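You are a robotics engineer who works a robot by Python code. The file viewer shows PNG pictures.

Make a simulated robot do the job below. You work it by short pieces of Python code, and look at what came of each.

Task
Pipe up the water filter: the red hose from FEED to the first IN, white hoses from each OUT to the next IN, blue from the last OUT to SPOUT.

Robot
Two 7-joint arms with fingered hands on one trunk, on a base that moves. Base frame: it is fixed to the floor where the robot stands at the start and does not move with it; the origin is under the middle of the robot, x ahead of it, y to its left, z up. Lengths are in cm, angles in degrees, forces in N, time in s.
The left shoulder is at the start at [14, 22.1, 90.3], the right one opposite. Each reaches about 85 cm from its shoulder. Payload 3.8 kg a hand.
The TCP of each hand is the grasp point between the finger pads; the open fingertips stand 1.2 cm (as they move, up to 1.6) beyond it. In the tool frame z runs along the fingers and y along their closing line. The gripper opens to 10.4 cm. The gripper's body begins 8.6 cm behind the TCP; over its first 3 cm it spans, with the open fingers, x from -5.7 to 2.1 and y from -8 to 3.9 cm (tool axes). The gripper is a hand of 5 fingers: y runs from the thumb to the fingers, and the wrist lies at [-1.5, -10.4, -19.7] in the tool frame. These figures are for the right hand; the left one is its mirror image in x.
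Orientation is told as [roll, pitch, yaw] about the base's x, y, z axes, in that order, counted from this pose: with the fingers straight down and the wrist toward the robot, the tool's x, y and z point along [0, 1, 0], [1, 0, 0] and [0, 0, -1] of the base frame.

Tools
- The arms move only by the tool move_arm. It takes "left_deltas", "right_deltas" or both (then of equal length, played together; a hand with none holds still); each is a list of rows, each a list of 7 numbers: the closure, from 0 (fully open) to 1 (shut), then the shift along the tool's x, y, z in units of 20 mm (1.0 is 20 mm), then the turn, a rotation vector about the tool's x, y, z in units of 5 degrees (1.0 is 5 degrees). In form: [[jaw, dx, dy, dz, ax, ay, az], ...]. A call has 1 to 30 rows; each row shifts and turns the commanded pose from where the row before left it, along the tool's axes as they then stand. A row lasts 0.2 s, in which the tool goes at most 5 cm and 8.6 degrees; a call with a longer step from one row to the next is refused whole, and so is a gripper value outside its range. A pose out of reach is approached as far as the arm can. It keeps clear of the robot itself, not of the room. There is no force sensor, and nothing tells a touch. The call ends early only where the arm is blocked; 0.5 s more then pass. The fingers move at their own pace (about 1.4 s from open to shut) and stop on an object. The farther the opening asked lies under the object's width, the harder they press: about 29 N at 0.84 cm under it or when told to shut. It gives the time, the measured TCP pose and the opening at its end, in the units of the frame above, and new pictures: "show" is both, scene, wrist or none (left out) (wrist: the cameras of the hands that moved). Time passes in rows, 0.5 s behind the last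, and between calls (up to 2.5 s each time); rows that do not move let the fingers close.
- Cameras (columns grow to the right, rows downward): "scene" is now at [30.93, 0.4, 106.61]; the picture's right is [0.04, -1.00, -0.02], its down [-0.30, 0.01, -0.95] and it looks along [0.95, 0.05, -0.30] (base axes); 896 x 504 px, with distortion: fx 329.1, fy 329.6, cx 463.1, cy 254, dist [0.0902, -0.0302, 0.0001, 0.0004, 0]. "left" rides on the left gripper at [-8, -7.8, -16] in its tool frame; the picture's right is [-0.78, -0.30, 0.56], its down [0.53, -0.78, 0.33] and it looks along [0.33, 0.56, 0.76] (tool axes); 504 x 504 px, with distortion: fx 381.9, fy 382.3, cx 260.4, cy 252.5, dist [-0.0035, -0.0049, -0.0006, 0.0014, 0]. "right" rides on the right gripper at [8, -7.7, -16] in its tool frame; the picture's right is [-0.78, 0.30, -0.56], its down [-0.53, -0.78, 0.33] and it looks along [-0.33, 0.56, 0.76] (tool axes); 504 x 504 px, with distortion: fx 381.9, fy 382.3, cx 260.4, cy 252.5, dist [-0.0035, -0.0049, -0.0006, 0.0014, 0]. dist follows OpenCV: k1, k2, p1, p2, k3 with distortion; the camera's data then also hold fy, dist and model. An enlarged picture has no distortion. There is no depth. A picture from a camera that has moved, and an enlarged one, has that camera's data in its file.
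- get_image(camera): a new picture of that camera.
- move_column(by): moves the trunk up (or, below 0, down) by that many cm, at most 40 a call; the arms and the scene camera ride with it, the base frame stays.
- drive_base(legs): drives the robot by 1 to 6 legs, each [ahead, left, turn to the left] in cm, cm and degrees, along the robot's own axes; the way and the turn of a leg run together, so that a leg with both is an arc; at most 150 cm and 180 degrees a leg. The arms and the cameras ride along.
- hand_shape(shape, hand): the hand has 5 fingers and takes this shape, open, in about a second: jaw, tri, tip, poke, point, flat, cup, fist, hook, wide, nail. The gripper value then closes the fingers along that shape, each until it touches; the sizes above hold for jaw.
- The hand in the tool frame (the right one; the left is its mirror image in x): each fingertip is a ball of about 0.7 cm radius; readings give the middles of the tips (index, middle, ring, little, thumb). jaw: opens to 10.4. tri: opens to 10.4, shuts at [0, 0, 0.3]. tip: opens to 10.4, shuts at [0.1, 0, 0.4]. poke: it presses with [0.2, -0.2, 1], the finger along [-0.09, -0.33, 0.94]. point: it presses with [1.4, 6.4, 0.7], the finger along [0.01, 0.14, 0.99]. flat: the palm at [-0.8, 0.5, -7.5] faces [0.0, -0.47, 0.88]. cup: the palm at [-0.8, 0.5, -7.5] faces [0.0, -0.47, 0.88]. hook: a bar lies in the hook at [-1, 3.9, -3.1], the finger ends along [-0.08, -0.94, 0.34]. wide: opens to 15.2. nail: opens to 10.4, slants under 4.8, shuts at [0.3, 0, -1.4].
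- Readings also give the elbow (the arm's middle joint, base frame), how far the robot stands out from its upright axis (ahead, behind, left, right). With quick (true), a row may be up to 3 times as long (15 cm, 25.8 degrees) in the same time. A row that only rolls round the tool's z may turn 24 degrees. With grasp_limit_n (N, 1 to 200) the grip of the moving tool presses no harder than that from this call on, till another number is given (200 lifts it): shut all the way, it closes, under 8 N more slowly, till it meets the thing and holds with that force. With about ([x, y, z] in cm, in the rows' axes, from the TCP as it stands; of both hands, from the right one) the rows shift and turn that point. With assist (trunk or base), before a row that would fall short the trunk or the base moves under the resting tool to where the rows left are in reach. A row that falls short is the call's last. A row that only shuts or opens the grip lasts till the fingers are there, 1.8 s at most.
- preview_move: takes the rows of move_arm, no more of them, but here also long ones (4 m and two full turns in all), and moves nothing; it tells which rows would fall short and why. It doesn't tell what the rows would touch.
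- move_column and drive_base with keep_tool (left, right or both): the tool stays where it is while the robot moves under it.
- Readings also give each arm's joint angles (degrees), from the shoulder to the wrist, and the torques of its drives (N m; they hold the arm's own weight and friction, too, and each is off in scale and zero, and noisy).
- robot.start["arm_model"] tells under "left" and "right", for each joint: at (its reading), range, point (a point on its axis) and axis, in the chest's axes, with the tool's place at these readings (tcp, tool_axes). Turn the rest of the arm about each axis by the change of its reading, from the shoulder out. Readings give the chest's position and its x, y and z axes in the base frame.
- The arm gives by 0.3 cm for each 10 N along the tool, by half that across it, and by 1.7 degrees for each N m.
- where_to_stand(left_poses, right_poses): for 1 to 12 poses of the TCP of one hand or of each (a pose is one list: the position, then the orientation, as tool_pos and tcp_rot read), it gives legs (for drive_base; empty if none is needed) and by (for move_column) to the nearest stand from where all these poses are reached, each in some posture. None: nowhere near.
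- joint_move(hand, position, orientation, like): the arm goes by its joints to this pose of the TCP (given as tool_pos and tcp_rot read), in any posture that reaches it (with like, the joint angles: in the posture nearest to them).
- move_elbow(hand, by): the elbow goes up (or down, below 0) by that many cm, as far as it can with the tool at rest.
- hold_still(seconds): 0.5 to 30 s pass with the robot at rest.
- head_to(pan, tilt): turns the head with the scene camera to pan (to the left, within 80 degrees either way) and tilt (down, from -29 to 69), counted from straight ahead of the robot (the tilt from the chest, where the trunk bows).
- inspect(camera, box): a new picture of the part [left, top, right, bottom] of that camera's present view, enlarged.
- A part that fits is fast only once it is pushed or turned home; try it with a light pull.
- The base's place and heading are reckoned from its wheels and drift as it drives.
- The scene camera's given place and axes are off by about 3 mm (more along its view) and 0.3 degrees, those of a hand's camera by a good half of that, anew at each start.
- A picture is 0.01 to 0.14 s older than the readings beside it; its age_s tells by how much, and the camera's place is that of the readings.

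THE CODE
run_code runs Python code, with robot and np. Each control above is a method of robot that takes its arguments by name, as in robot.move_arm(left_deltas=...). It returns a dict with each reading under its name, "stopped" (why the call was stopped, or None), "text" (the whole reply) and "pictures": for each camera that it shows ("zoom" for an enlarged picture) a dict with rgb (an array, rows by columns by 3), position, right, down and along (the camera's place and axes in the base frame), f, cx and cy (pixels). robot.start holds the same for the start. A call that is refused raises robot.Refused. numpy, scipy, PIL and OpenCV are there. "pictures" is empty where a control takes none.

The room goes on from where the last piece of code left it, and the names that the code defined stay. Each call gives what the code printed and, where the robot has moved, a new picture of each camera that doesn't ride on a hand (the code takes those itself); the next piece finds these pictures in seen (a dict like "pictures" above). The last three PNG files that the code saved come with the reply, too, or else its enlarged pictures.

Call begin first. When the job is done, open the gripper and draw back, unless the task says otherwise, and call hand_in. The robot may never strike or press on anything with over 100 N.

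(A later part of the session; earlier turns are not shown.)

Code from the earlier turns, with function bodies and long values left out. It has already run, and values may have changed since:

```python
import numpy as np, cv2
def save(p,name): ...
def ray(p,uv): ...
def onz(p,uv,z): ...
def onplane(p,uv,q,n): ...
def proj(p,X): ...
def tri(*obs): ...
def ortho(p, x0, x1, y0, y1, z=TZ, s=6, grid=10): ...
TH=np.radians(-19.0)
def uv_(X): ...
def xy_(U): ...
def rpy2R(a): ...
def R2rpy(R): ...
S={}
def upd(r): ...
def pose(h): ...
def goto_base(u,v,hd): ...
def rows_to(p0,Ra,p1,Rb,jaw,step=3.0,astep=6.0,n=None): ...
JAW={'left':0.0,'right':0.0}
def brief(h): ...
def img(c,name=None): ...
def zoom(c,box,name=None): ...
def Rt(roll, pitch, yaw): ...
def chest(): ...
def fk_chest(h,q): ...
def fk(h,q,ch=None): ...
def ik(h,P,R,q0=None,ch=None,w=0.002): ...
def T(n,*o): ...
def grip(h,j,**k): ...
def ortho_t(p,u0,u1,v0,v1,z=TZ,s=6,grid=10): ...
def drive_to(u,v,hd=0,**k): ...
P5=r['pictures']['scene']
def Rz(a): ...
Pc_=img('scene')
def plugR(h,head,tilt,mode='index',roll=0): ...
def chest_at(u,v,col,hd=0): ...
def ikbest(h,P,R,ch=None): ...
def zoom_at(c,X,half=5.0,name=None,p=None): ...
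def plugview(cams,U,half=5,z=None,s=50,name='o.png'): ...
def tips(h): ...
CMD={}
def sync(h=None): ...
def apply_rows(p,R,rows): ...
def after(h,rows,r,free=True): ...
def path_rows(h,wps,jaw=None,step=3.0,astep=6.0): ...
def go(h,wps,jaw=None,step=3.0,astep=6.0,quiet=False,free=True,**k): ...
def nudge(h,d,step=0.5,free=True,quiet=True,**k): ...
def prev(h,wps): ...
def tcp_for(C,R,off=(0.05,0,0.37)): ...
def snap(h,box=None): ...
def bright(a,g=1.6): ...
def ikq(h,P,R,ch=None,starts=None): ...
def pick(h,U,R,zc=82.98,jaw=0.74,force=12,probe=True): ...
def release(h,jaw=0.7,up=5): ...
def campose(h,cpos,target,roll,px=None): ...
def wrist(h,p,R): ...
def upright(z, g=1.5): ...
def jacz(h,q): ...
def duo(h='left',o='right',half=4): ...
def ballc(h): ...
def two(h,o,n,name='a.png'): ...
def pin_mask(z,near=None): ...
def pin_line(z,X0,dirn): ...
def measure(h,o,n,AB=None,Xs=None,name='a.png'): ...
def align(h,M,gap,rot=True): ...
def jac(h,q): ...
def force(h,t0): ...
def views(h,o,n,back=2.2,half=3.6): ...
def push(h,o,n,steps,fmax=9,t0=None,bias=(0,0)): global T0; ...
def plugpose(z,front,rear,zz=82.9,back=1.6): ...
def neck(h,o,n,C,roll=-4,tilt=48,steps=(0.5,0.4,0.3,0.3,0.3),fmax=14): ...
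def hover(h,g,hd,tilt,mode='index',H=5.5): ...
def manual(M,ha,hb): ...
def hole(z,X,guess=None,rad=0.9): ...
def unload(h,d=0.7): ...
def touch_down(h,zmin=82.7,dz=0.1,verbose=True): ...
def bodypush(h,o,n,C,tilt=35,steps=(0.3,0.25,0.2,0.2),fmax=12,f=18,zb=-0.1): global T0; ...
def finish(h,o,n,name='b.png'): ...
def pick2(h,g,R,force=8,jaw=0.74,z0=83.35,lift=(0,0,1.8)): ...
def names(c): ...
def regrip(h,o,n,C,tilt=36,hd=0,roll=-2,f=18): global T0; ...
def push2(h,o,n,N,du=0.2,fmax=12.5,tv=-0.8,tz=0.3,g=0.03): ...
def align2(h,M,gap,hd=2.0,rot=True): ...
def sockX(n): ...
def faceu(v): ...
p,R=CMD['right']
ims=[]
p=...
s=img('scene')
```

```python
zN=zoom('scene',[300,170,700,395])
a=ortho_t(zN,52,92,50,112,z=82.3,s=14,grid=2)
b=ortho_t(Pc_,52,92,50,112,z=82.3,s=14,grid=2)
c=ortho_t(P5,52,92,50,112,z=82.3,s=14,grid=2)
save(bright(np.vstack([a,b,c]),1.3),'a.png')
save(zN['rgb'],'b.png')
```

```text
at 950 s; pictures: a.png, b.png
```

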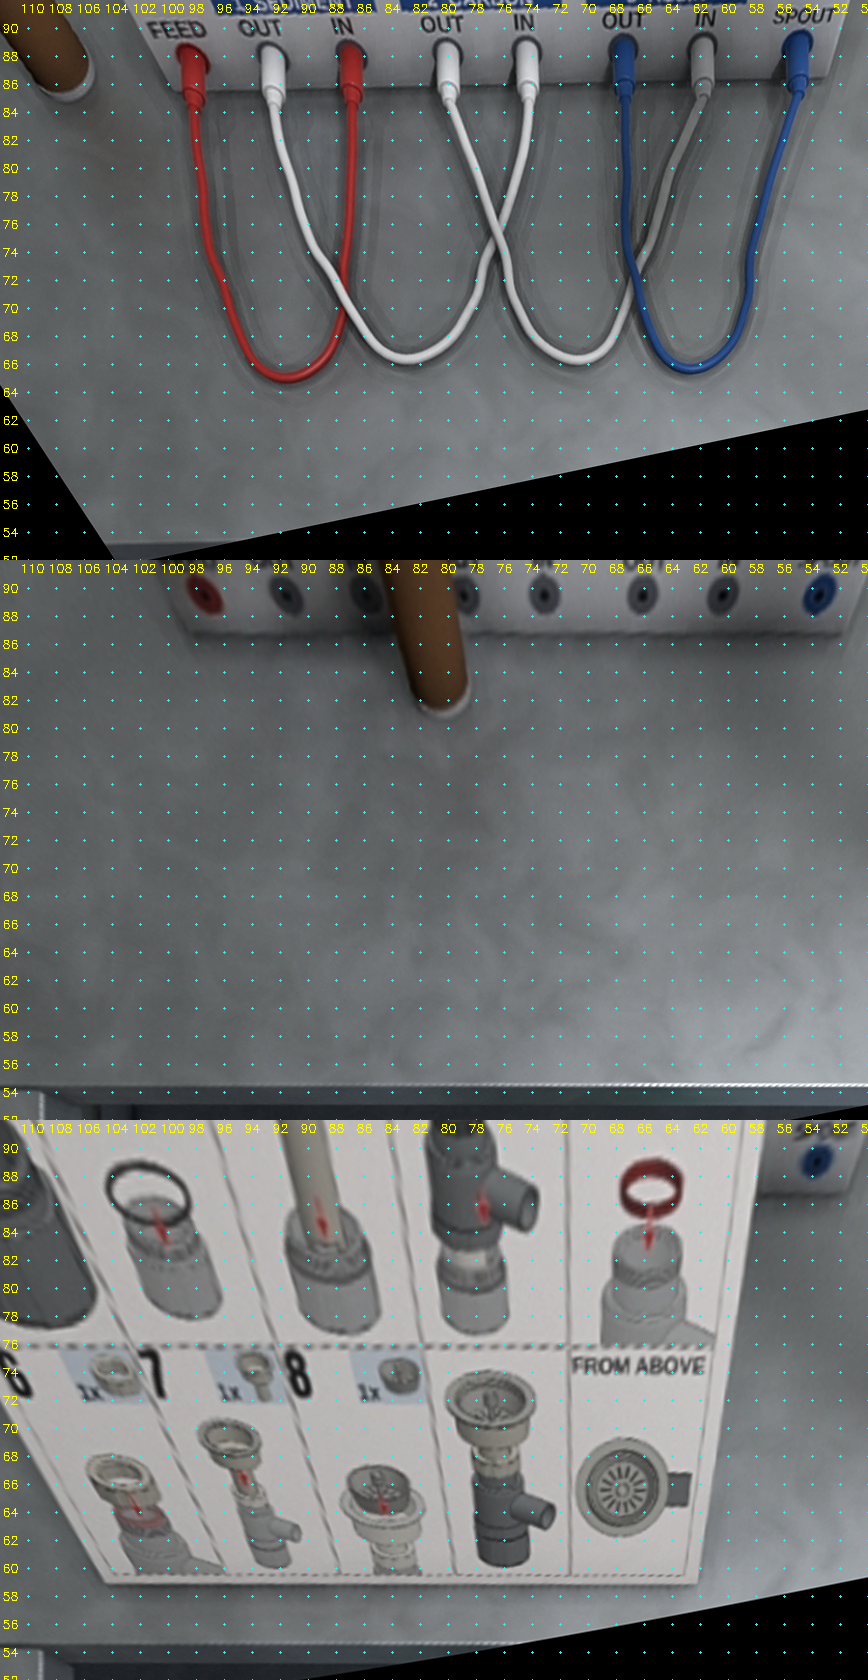

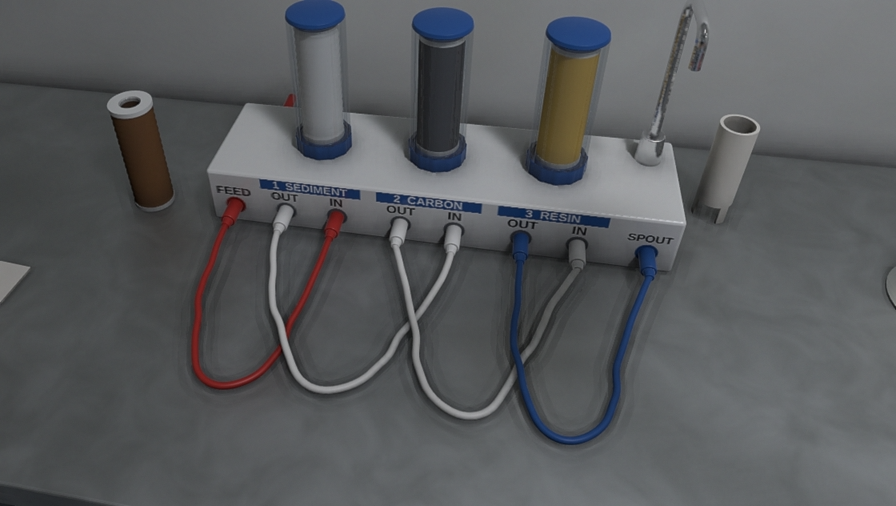

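```python
upd(robot.move_column(by=-8));sync()
upd(robot.hand_shape(shape='tri',hand='left'));sync('left');JAW['left']=0.0
print(uv_(onz(zN,[131,100],94.85)),uv_(onz(zN,[153,209],82.2)))
RC=Rt(0,0,15)
w=[(xy_([80,98,108]),RC),(xy_([85.5,107,101]),RC)];t=prev('left',w);print(t)
print(ikbest('left',xy_([87.3,107.5,93.3]),RC),ikbest('left',xy_([80.8,82.5,93.3]),RC))
```

```text
[ 87.4  107.52  94.85] [ 85.33 106.91  82.2 ]
every row is in reach
e0.0/0 m48 q[ 84  49 -62  65  56 -67  29] el[ 45 110 108] e0.0/0 m28 q[ 84  36 -68  92  44 -87  64] el[ 48 105 106]
at 953 s; pictures: scene
```

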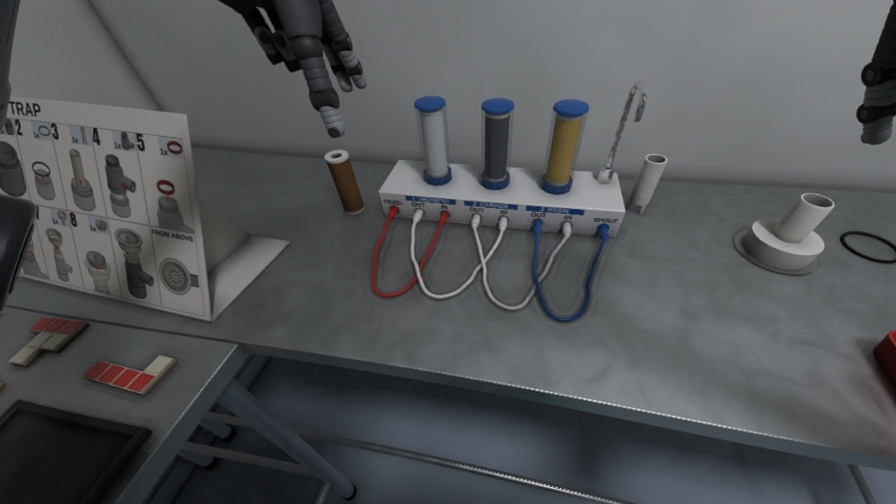

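```python
RC=Rt(0,0,20)
w=[(xy_([80,96,108]),RC),(xy_([86.5,106.5,100]),RC)]
go('left',w,jaw=0.36,step=2.5,astep=6)
A=zoom_at('left',xy_([87.4,107.5,94.85]),5);B=zoom_at('scene',xy_([87.4,107.5,94.85]),5)
save(np.hstack([ortho_t(A,82,92,102,112,z=94.85,s=50,grid=1),ortho_t(B,82,92,102,112,z=94.85,s=50,grid=1)]),'a.png');print(tips('left'))
```

```text
left uvz [ 86.49 106.65 100.32] rpy [0.0, 0.0, 1.0] w 6.73 elbow [ 45.56 109.56 109.26] q [86.9, 46.1, -53.4, 67.5, 49.9, -79.9, 32.5] t 958.1
[[ 90.54 107.16  99.94]
 [ 90.07 108.95  99.96]
 [ 84.97 108.77 105.99]
 [ 84.48 109.86 106.49]
 [ 82.53 105.23 100.04]]
at 958 s; pictures: scene, a.png
```

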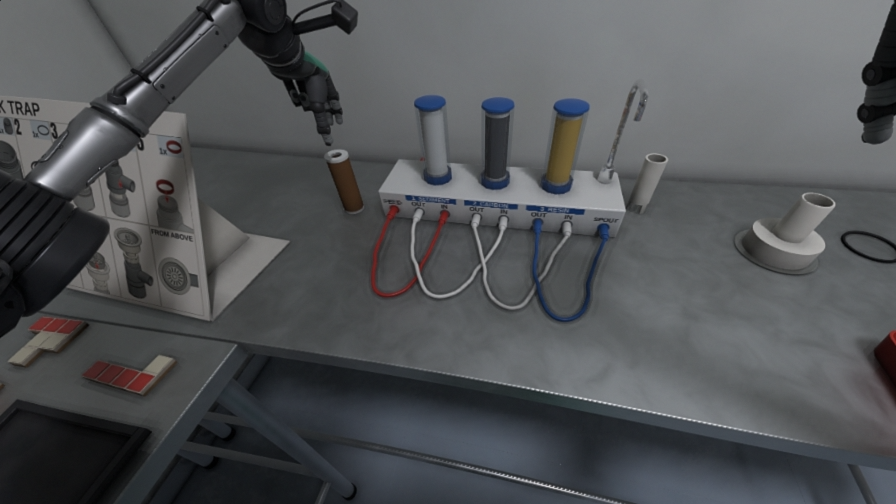

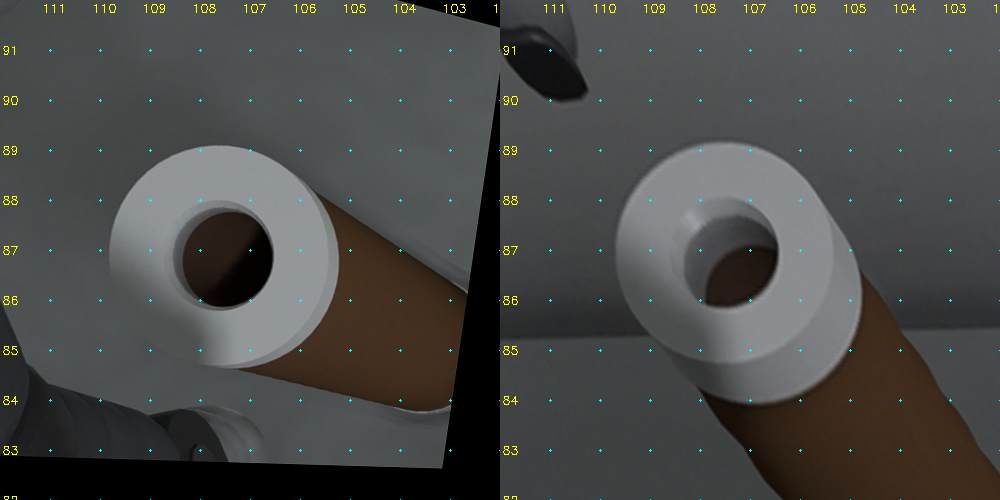

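```python
go('left',[(xy_([86.95,107.35,97.5]),RC),(xy_([86.95,107.35,93.3]),RC)],step=1.0)
a=img('left')['rgb']
t0=np.array(S['left_joint torques'])
grip('left',1.0,grasp_limit_n=7);upd(robot.hold_still(seconds=0.6));print(S['left_width'],S['left_fingertips']);b=img('left')['rgb']
nudge('left',[0,0,4.5],step=0.7);print(S['left_width'],S['left_fingertips']);c=img('left')['rgb']
save(bright(np.hstack([a,b,c]),1.3),'a.png');zoom('scene',[260,110,480,234],'b.png');
```

```text
left uvz [ 87.13 107.37  93.18] rpy [0.2, -0.2, 1.1] w 6.73 elbow [ 44.76 109.98 106.48] q [79.5, 46.8, -53.6, 67.2, 48.1, -72.3, 33.9] t 960.0
3.56 [[-0.83, 2.11, 0.42], [0.94, 2.4, 0.44], [2.51, -0.64, -6.1], [3.63, -0.62, -6.63], [0.04, -2.82, 0.3]]
3.59 [[-0.9, 2.12, 0.42], [0.94, 2.4, 0.44], [2.52, -0.51, -6.51], [3.75, -0.53, -7.01], [0.04, -2.82, 0.3]]
at 964 s; pictures: scene, a.png, b.png
```

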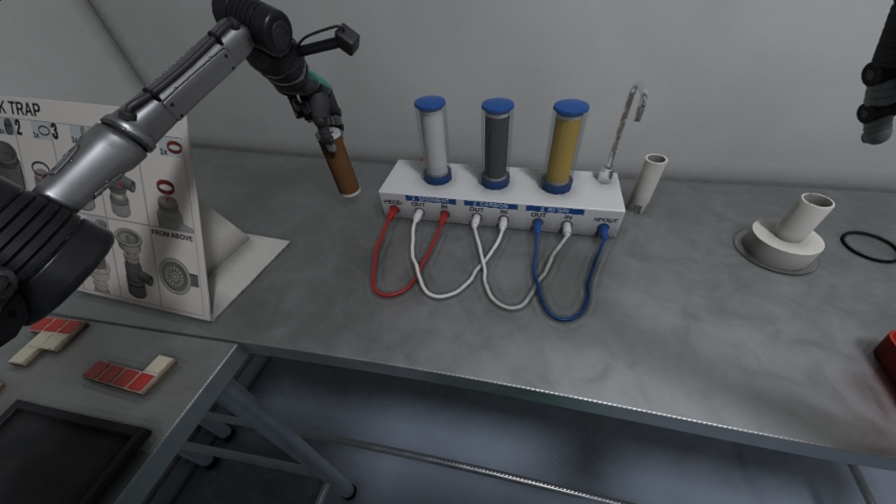

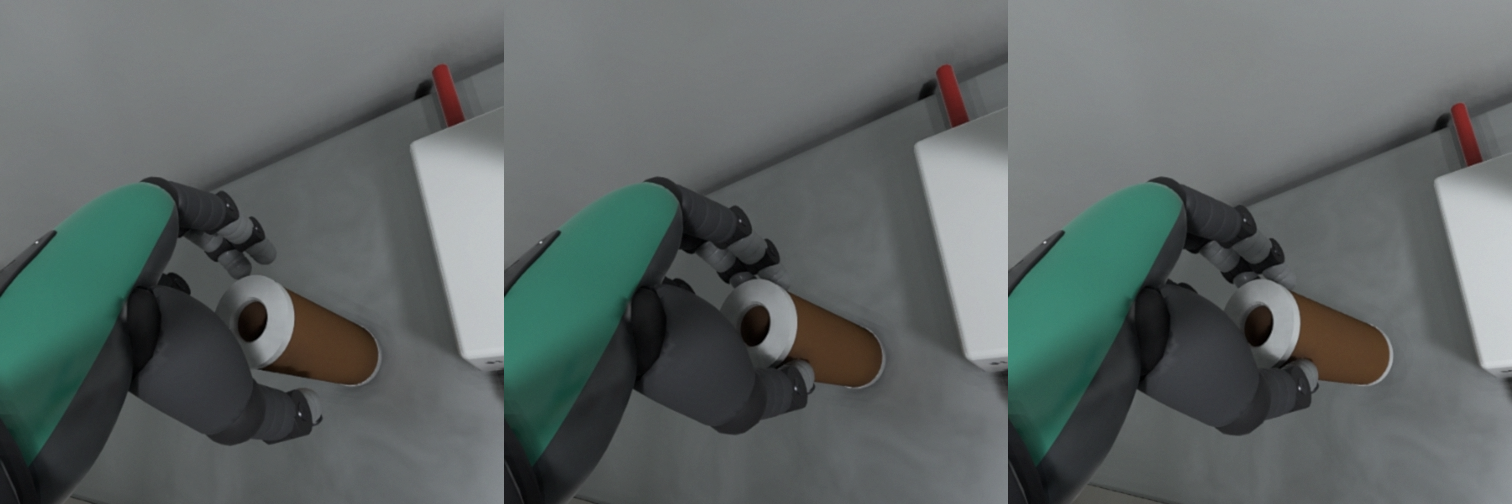

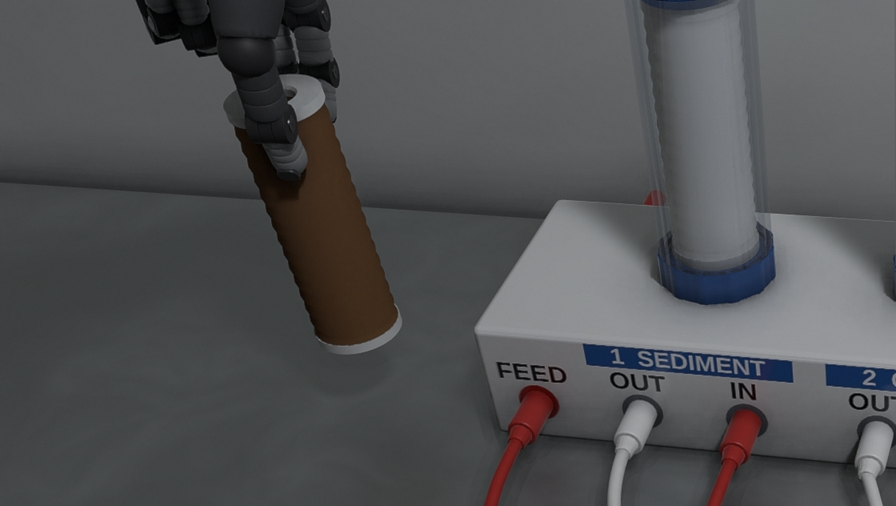

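```python
go('left',[(xy_([80,103.5,98.5]),RC),(xy_([79.5,90,98.5]),RC),(xy_([80.6,82.6,98.0]),RC)],step=1.2)
A=zoom_at('left',xy_([81,82.6,84]),7);B=zoom_at('scene',xy_([81,82.6,86]),8)
save(bright(np.hstack([ortho_t(A,74,88,76,90,z=83.9,s=40,grid=1),ortho_t(B,74,88,76,90,z=83.9,s=40,grid=1)]),1.3),'a.png');save(bright(B['rgb'],1.3),'b.png')
```

```text
left uvz [80.65 82.61 97.88] rpy [0.3, -0.1, 1.1] w 3.43 elbow [ 49.07 103.16 106.67] q [83.9, 31.8, -60.1, 91.1, 40.4, -97.2, 63.9] t 969.7
at 970 s; pictures: scene, a.png, b.png
```

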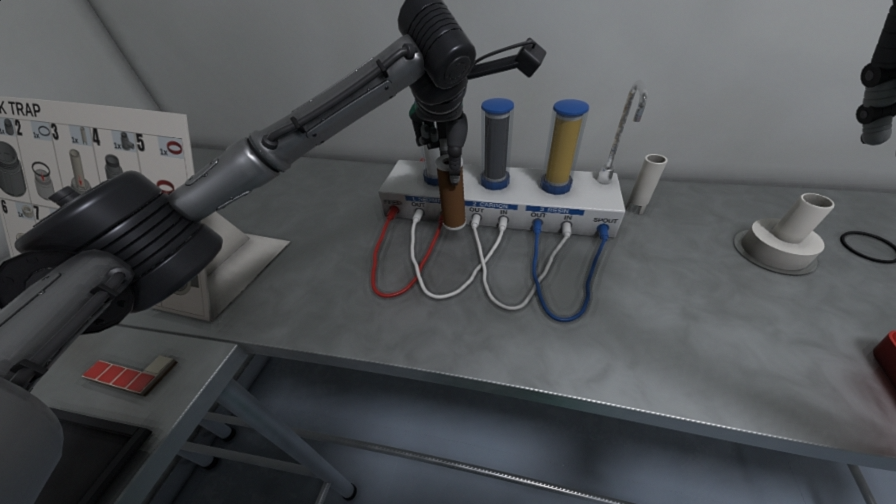

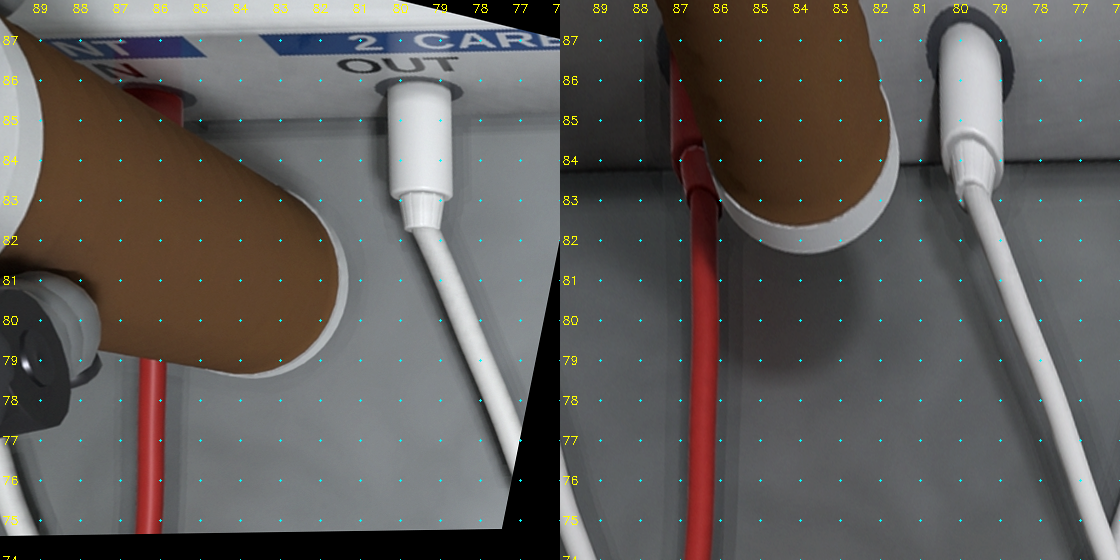

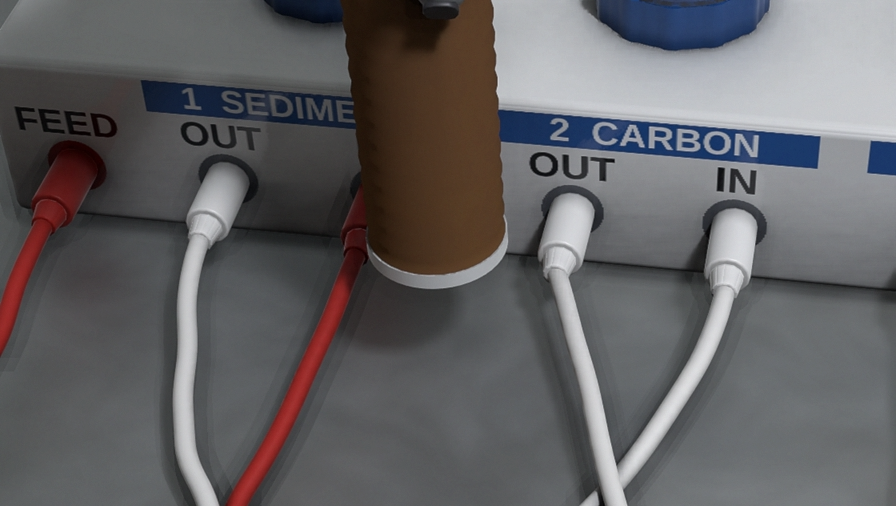

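```python
A2=zoom_at('left',xy_([80.6,82.6,93]),9);B2=zoom_at('scene',xy_([80.6,82.6,93]),9)
save(bright(np.vstack([np.hstack([ortho_t(p,76,86,78,88,z=zz_,s=45,grid=1) for p in (A2,B2)]) for zz_ in (87.2,99.5)]),1.3),'a.png')
```

```text
at 970 s; pictures: a.png
```

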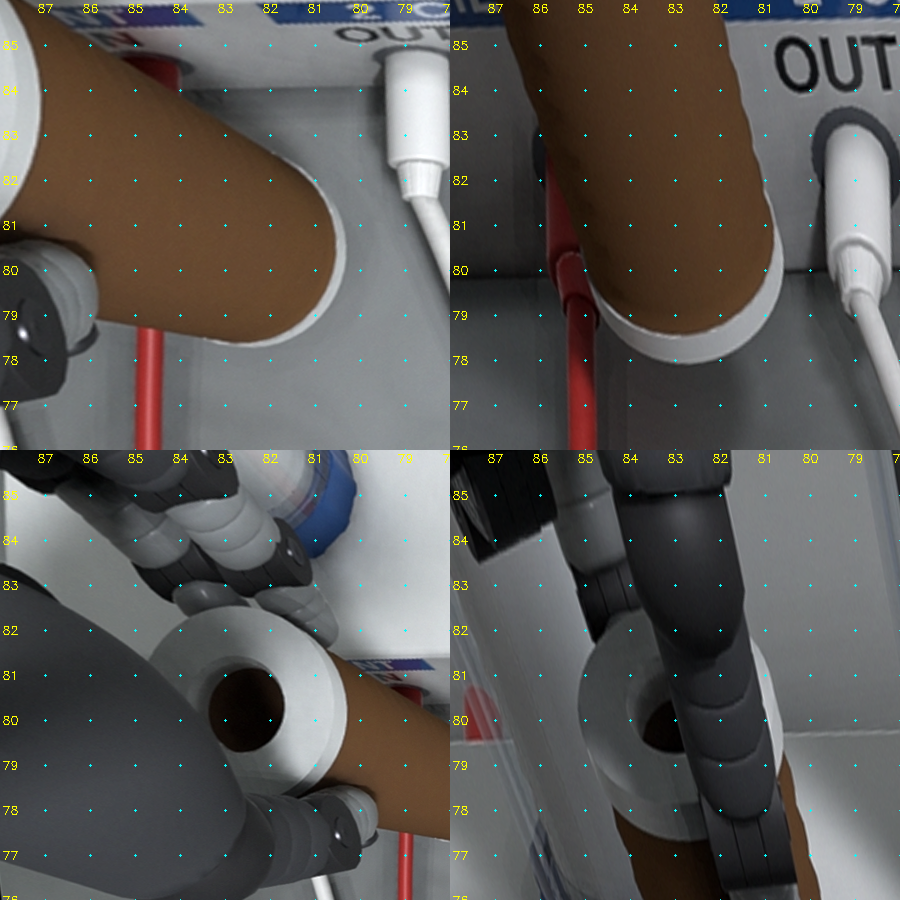

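```python
go('left',[(xy_([80.7,82.45,96]),RC),(xy_([80.7,82.45,93.7]),RC)],step=0.6)
print(touch_down('left',zmin=92.85,dz=0.1))
a=zoom_at('scene',xy_([81,82.6,88]),9)['rgb']
grip('left',0.40);upd(robot.hold_still(seconds=0.7))
nudge('left',[0,0,7],step=0.9)
b=zoom_at('scene',xy_([81,82.6,88]),9)['rgb']
save(bright(np.vstack([a,b]),1.3),'a.png')
A2=zoom_at('left',xy_([80.6,82.6,88]),9)
save(bright(np.hstack([ortho_t(A2,76,88,76,88,z=zz_,s=45,grid=1) for zz_ in (82.5,94.85)]),1.3),'b.png')
```

```text
left uvz [80.7  82.5  93.75] rpy [0.2, -0.2, 1.1] w 3.5 elbow [ 48.7  103.21 104.94] q [80.2, 32.7, -62.6, 91.5, 38.2, -92.9, 66.2] t 971.7
93.61 93.54 [22.67  0.41  7.52  2.03 -0.53  0.29 -0.01] fz 0.2
93.51 93.55 [22.76  0.34  7.69  1.84 -0.54  0.28 -0.01] fz -0.1
93.41 93.42 [22.9   0.5   7.48  2.05 -0.59  0.29 -0.04] fz -0.0
93.31 93.4 [22.98  1.01  7.55  2.15 -0.54  0.24 -0.03] fz -0.0
93.21 93.28 [22.75  0.39  7.38  2.05 -0.59  0.28 -0.03] fz 0.2
93.11 93.42 [20.77  0.5   6.64  1.66 -0.25  0.08 -0.04] fz 3.0
True
at 979 s; pictures: scene, a.png, b.png
```

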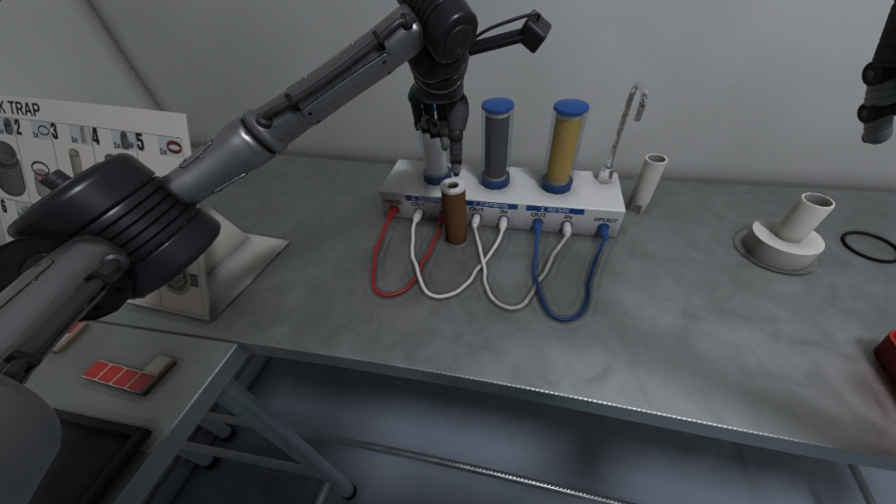

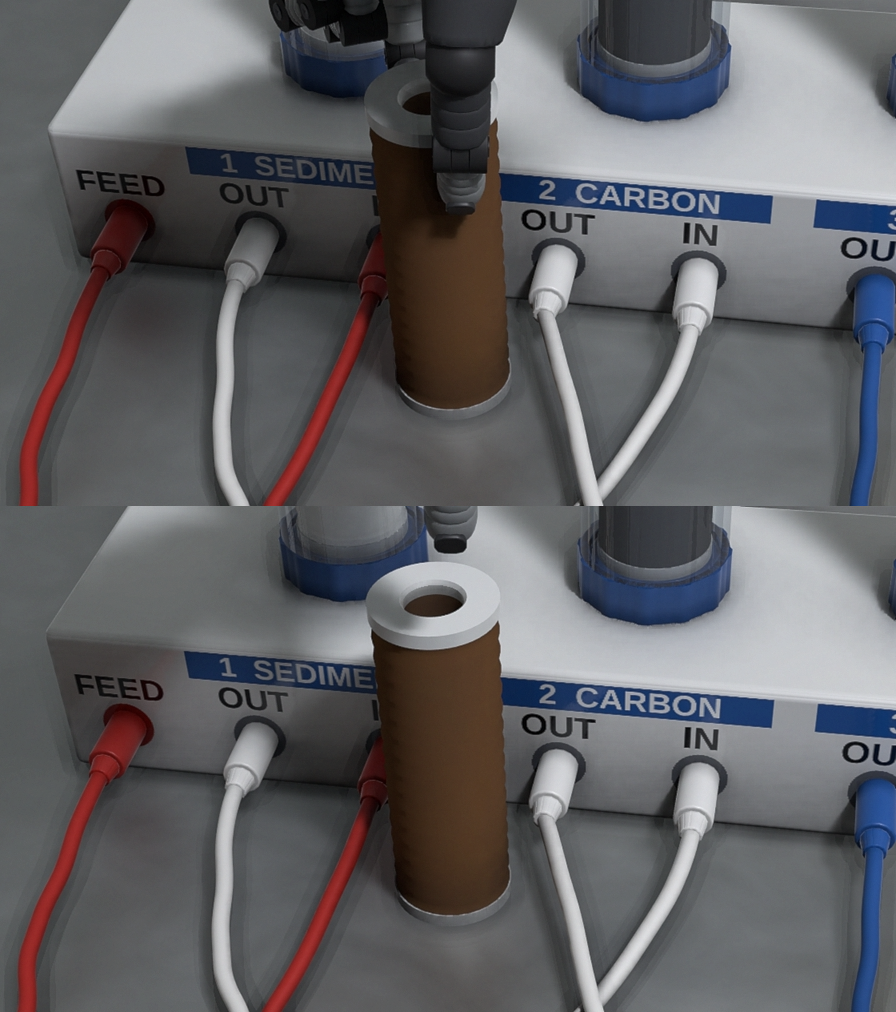

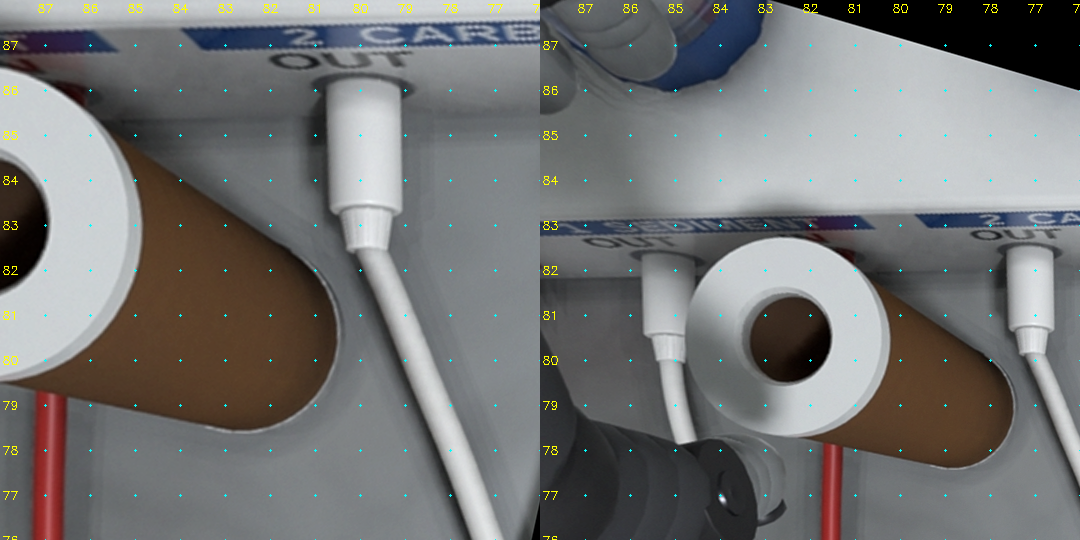

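```python
go('left',[(xy_([76,82,108]),RC),(xy_([70,86,118]),Rt(0,15,5))],step=3)
upd(robot.move_column(by=7));sync()
upd(robot.head_to(pan=35,tilt=30))
print(uv_(S['chest position']));brief('left')
sC=img('scene')
```

```text
left uvz [ 70.14  86.2  117.94] rpy [-0.3, 15.1, -14.3] w 6.31 elbow [ 46.38 106.65 120.24] q [115.9, 39.6, -65.2, 85.9, 82.7, -111.7, 48.1] t 981.8
[ 17.72  67.81 120.19]
left uvz [ 69.94  86.16 124.92] rpy [-0.2, 15.1, -14.1] w 6.31 elbow [ 46.55 104.58 125.8 ] q [104.3, 34.3, -55.8, 81.0, 72.9, -115.2, 43.9] t 984.5
at 984 s; pictures: scene
```

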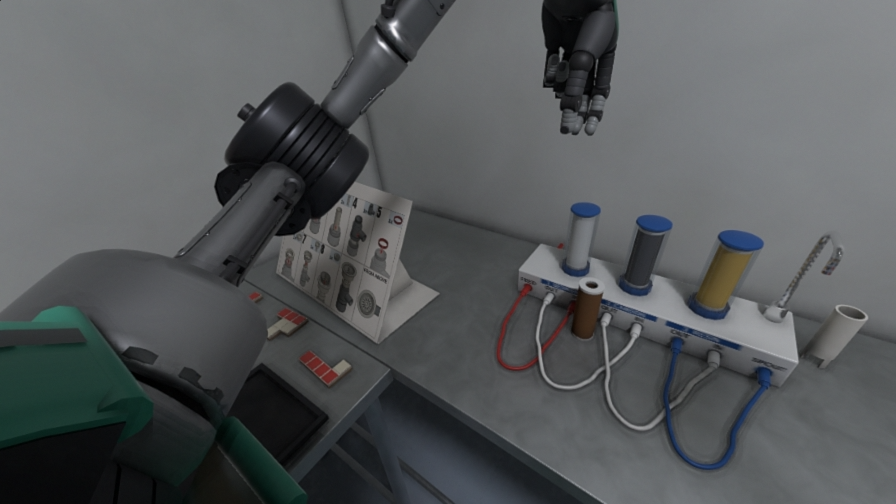

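```python
for n,px in (('FR',(245,363)),('FL',(63,318)),('BR',(311,289))): print(n,uv_(onz(s,px,82.3)))
for n,px in (('TR',(245,194)),('TL',(51,166))): print(n,uv_(onz(s,px,108.7)))
for n,px in (('FR',(378,343)),('FL',(276,272)),('BR',(439,293))): print(n,uv_(onz(sC,px,82.3)))
print('TR',uv_(onz(sC,(412,201),108.7)))
zC=zoom('scene',[250,170,570,350],'a.png')
save(bright(ortho_t(s,50,90,100,165,z=82.3,s=13,grid=2),1.3),'b.png')
ims=[cv2.resize(globals()[k]['rgb'],(504,504)) for k in ('L2','L3','R3','L5','R5','ZR','ZL','ZR2')]
save(np.vstack([np.hstack(ims[:4]),np.hstack(ims[4:])]),'c.png')
```

```text
FR [ 55.61 116.09  82.3 ]
FL [ 57.88 158.67  82.3 ]
BR [ 74.42 115.15  82.3 ]
TR [ 69.84 114.75 108.7 ]
TL [ 71.77 155.33 108.7 ]
FR [ 55.83 116.52  82.3 ]
FL [ 58.26 159.02  82.3 ]
BR [ 74.68 115.51  82.3 ]
TR [ 70.2  115.37 108.7 ]
at 984 s; pictures: a.png, b.png
```

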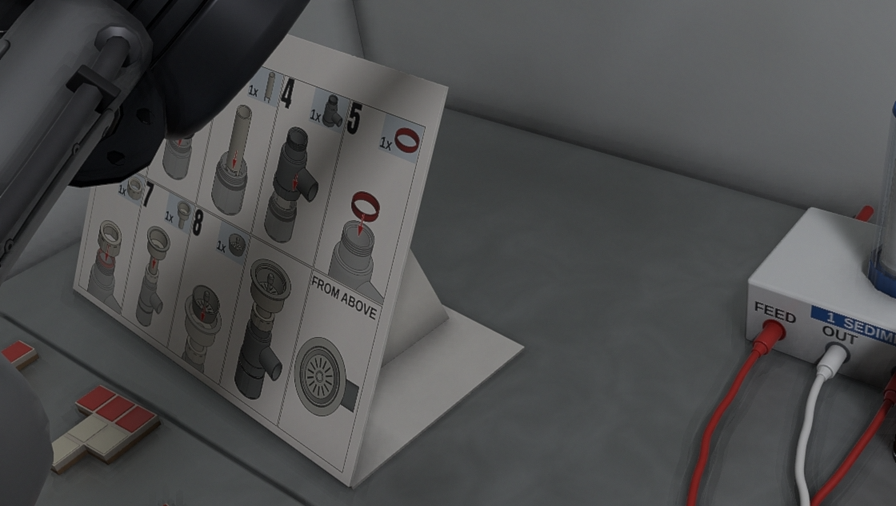

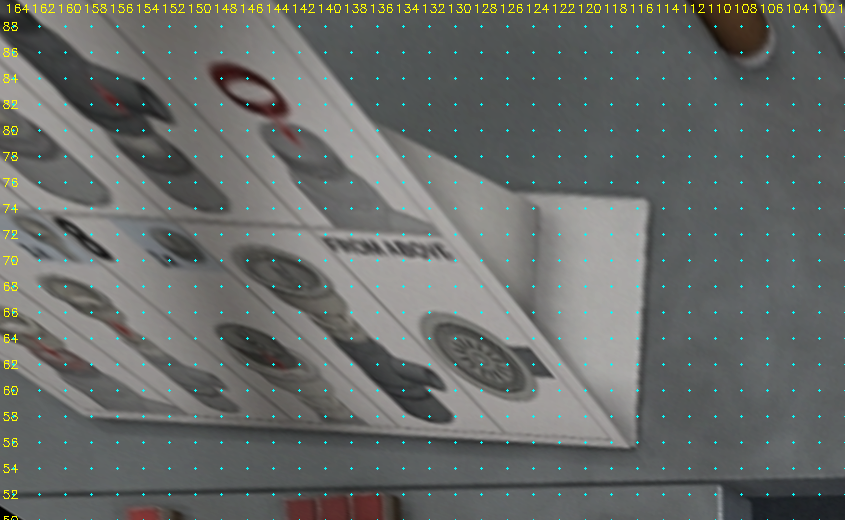

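```python
RK=Rt(0,24,-3)
print(RK[:,2],uv_(RK[:,2]),uv_(RK[:,1]))
G=xy_([69.1,122,106.0])
for P in (G,G-7*RK[:,2],xy_([69.8,137,106])): print(ikbest('left',P,RK))
w=[(xy_([72,108,120]),RK),(G-7*RK[:,2],RK)];t=prev('left',w+[(G,RK)]);print(t)
if t.startswith('every'):
    go('left',w,jaw=0.5,step=3)
    l=img('left','a.png')
    save(bright(ortho_t(l,62,80,108,132,z=108.7,s=30,grid=1),1.2),'b.png')
```

```text
[-0.38  0.15 -0.91] [-0.41  0.02 -0.91] [ 0.91 -0.05 -0.41]
e0.0/0 m20 q[ 87  62 -58  55  75 -95 -14] el[ 37 115 119]
e0.0/0 m15 q[ 101   48  -59   33   66 -100  -22] el[ 42 110 124]
e3.7/5 m9 q[101  50 -57  11  63 -86 -44] el[ 42 111 124]
every row is in reach
left uvz [ 72.07 121.86 112.79] rpy [0.0, 23.7, -22.3] w 5.12 elbow [ 41.71 110.4  124.77] q [106.4, 49.7, -73.5, 32.9, 77.4, -97.2, -21.2] t 987.8
at 988 s; pictures: scene, a.png, b.png
```

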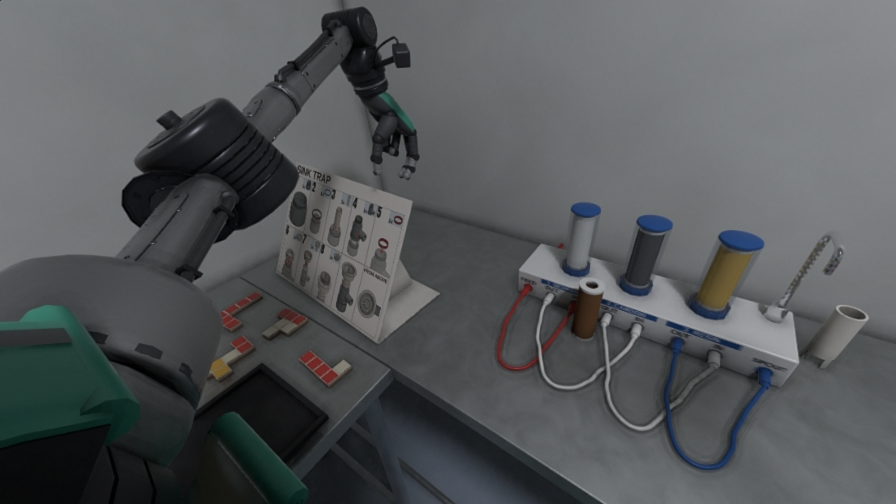

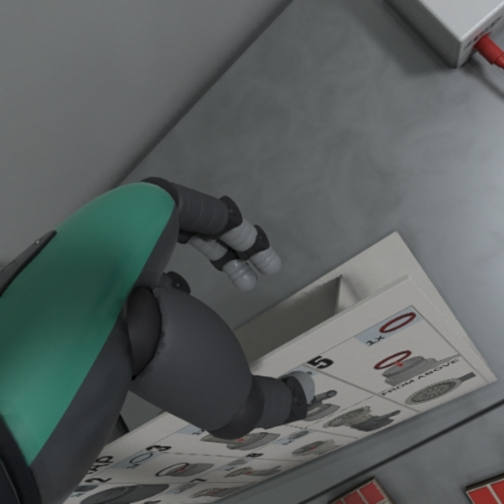

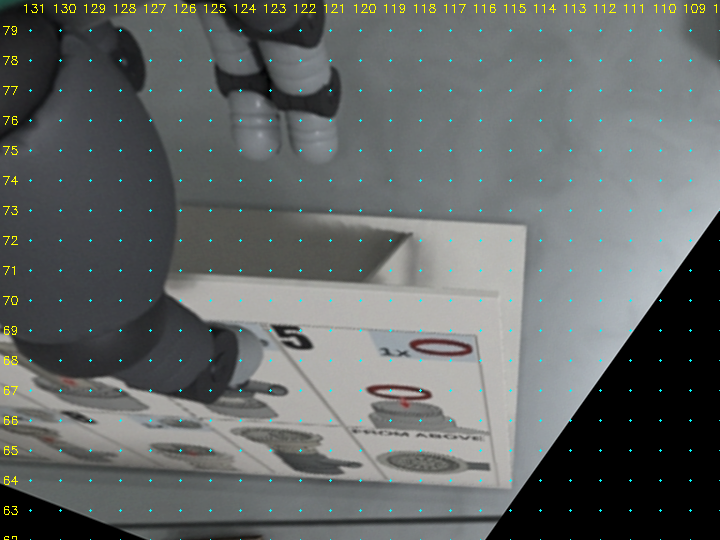

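```python
go('left',[(G,RK)],step=1.0)
TK=np.array(S['left_joint torques'])
grip('left',1.0,grasp_limit_n=16);upd(robot.hold_still(seconds=0.5));print(S['left_width'],S['left_fingertips'],force('left',TK))
for P,yw in (([69.5,117,106.05],-1),([70.0,112.5,106.05],1),([70.3,108,106.05],3)):
    go('left',[(xy_(P),Rt(0,24,yw))],step=0.6,astep=1,free=False,quiet=True);print(uv_(pose('left')[0]),force('left',TK),S['left_fingertips'][0],S['left_fingertips'][1],S['left_fingertips'][4])
s3=img('scene');save(bright(ortho_t(s3,50,90,90,155,z=82.3,s=13,grid=2),1.3),'b.png');img('left','a.png');
```

```text
left uvz [ 69.22 122.14 106.08] rpy [0.2, 23.7, -21.7] w 5.12 elbow [ 36.41 114.83 120.82] q [94.1, 64.2, -72.1, 55.9, 82.5, -90.9, -12.4] t 989.7
0.0 [[-0.86, 0.43, 0.44], [0.96, 0.52, 0.32], [2.48, -0.66, -5.98], [3.62, -0.69, -6.58], [0.05, -0.75, 0.26]] [-0.01  0.38  0.26]
[ 69.54 116.84 106.03] [-0.06  0.13  2.28] [-0.86, 0.31, 0.43] [0.8, 0.55, 0.32] [0.11, -0.78, 0.25]
[ 70.08 112.39 106.04] [-0.01  0.45  2.68] [-0.86, 0.31, 0.43] [0.8, 0.55, 0.32] [0.11, -0.78, 0.25]
[ 70.4  108.08 106.12] [0.32 1.1  2.85] [-0.86, 0.31, 0.43] [0.8, 0.55, 0.32] [0.08, -0.81, 0.23]
at 999 s; pictures: scene, b.png, a.png
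```

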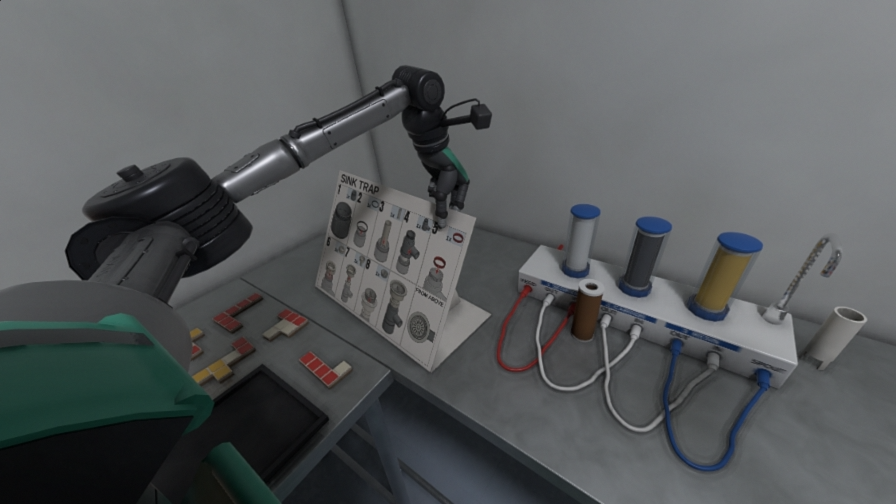

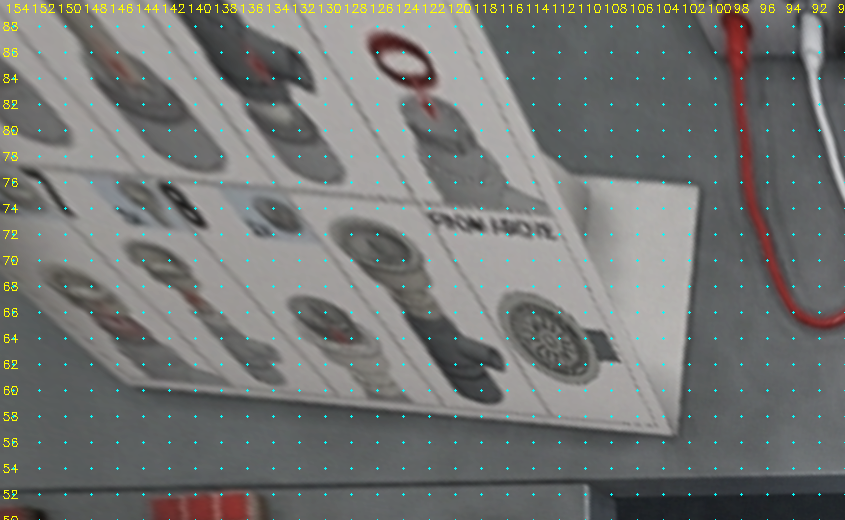

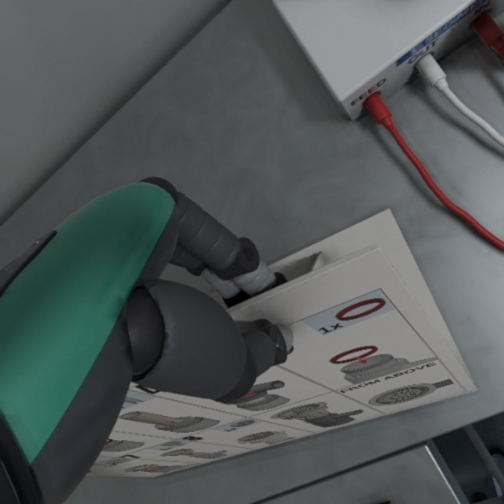

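```python
RK=Rt(0,24,-4.5)
go('left',[(CMD['left'][0],RK)],astep=2,free=False,quiet=True)
grip('left',0.5)
p=CMD['left'][0]
G=xy_([71.35,122.6,106.0])
w=[(p-5.5*RK[:,2],RK),(G-5.5*RK[:,2],RK)];t=prev('left',w+[(G,RK)]);print(t)
if t.startswith('every'):
    go('left',w,step=2)
l=img('left','a.png');s3=img('scene')
save(bright(np.hstack([ortho_t(l,64,82,98,128,z=108.7,s=24,grid=1)]),1.2),'b.png')
zz=zoom('scene',[290,150,510,385]);save(bright(np.vstack([ortho_t(zz,66,80,98,148,z=108.7,s=24,grid=1),ortho_t(zz,52,66,98,148,z=82.3,s=24,grid=1)]),1.2),'c.png')
```

```text
every row is in reach
left uvz [ 73.44 122.07 111.15] rpy [0.2, 24.1, -23.2] w 5.16 elbow [ 45.33 105.64 126.43] q [107.3, 37.6, -71.8, 10.2, 73.1, -93.2, -32.4] t 1004.5
at 1005 s; pictures: scene, a.png, b.png, c.png
```

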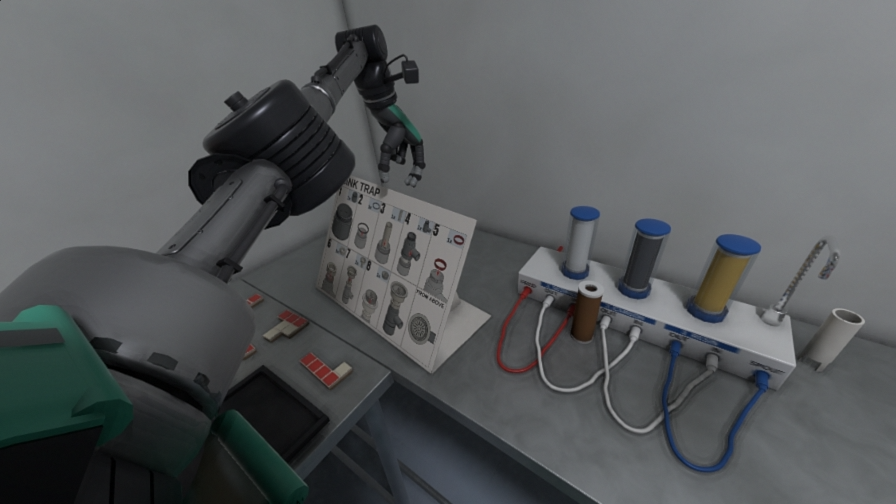

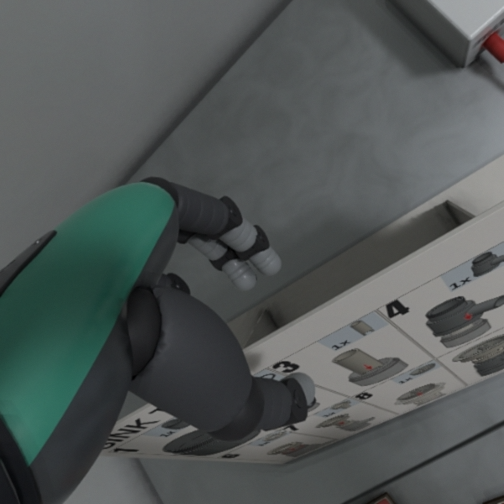

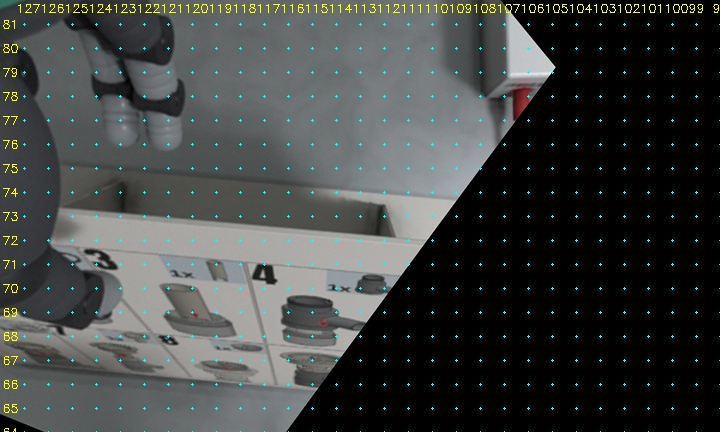

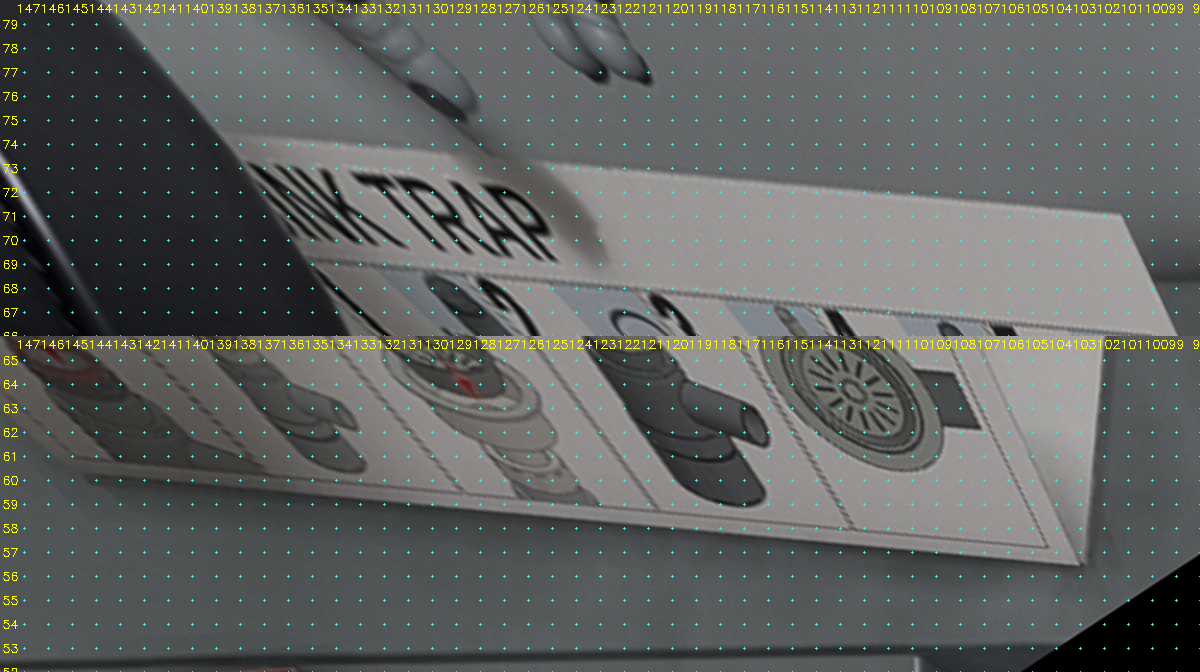

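```python
G=xy_([71.45,122.25,106.0])
go('left',[(G,RK)],step=1.0)
TK=np.array(S['left_joint torques'])
grip('left',1.0,grasp_limit_n=20);upd(robot.hold_still(seconds=0.5));print(S['left_width'],S['left_fingertips'],force('left',TK))
def cardpose(Pf,hd,th,up=0):
    a=np.radians(th);h=np.radians(hd);r=13.1*np.cos(a)-23.8*np.sin(a);z=13.1*np.sin(a)+23.8*np.cos(a)
    return xy_([Pf[0]+r*np.cos(h),Pf[1]+r*np.sin(h),82.2+z+up]),Rt(0,24-th,hd)
Gc=uv_(CMD['left'][0]);hd0=-4.7
Pf0=[Gc[0]-13.1*np.cos(np.radians(hd0)),Gc[1]-13.1*np.sin(np.radians(hd0))];print(Pf0)
w=[cardpose(Pf0,hd0,th) for th in (4,8,12,16)];t=prev('left',w);print(t)
if t.startswith('every'):
    go('left',w,step=0.5,astep=1.2,free=False);print(force('left',TK),S['left_fingertips'])
zz=zoom('scene',[260,130,560,400],'a.png');img('left','b.png');
```

```text
left uvz [ 71.4  122.01 105.91] rpy [0.3, 24.1, -23.2] w 5.16 elbow [ 39.79 112.6  120.94] q [93.6, 56.6, -68.0, 44.7, 78.2, -91.7, -18.0] t 1006.1
0.0 [[-0.66, 0.4, 0.38], [0.57, 0.45, 0.34], [2.36, -0.63, -6.14], [3.6, -0.74, -6.71], [0.0, -0.8, 0.2]] [0.16 0.06 0.79]
[np.float64(58.38337392726804), np.float64(123.2757633403835)]
every row is in reach
left uvz [ 64.55 122.64 108.74] rpy [-0.1, 7.8, -23.7] w 0.0 elbow [ 25.49 118.76 121.02] q [84.8, 86.9, -64.6, 82.4, 92.3, -76.5, -9.7] t 1012.8
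[0.62 0.8  1.35] [[-0.78, 0.54, 0.44], [0.81, 0.51, 0.39], [2.56, -0.47, -6.51], [3.64, -0.51, -7.1], [0.0, -0.8, 0.2]]
at 1013 s; pictures: scene, a.png, b.png
```

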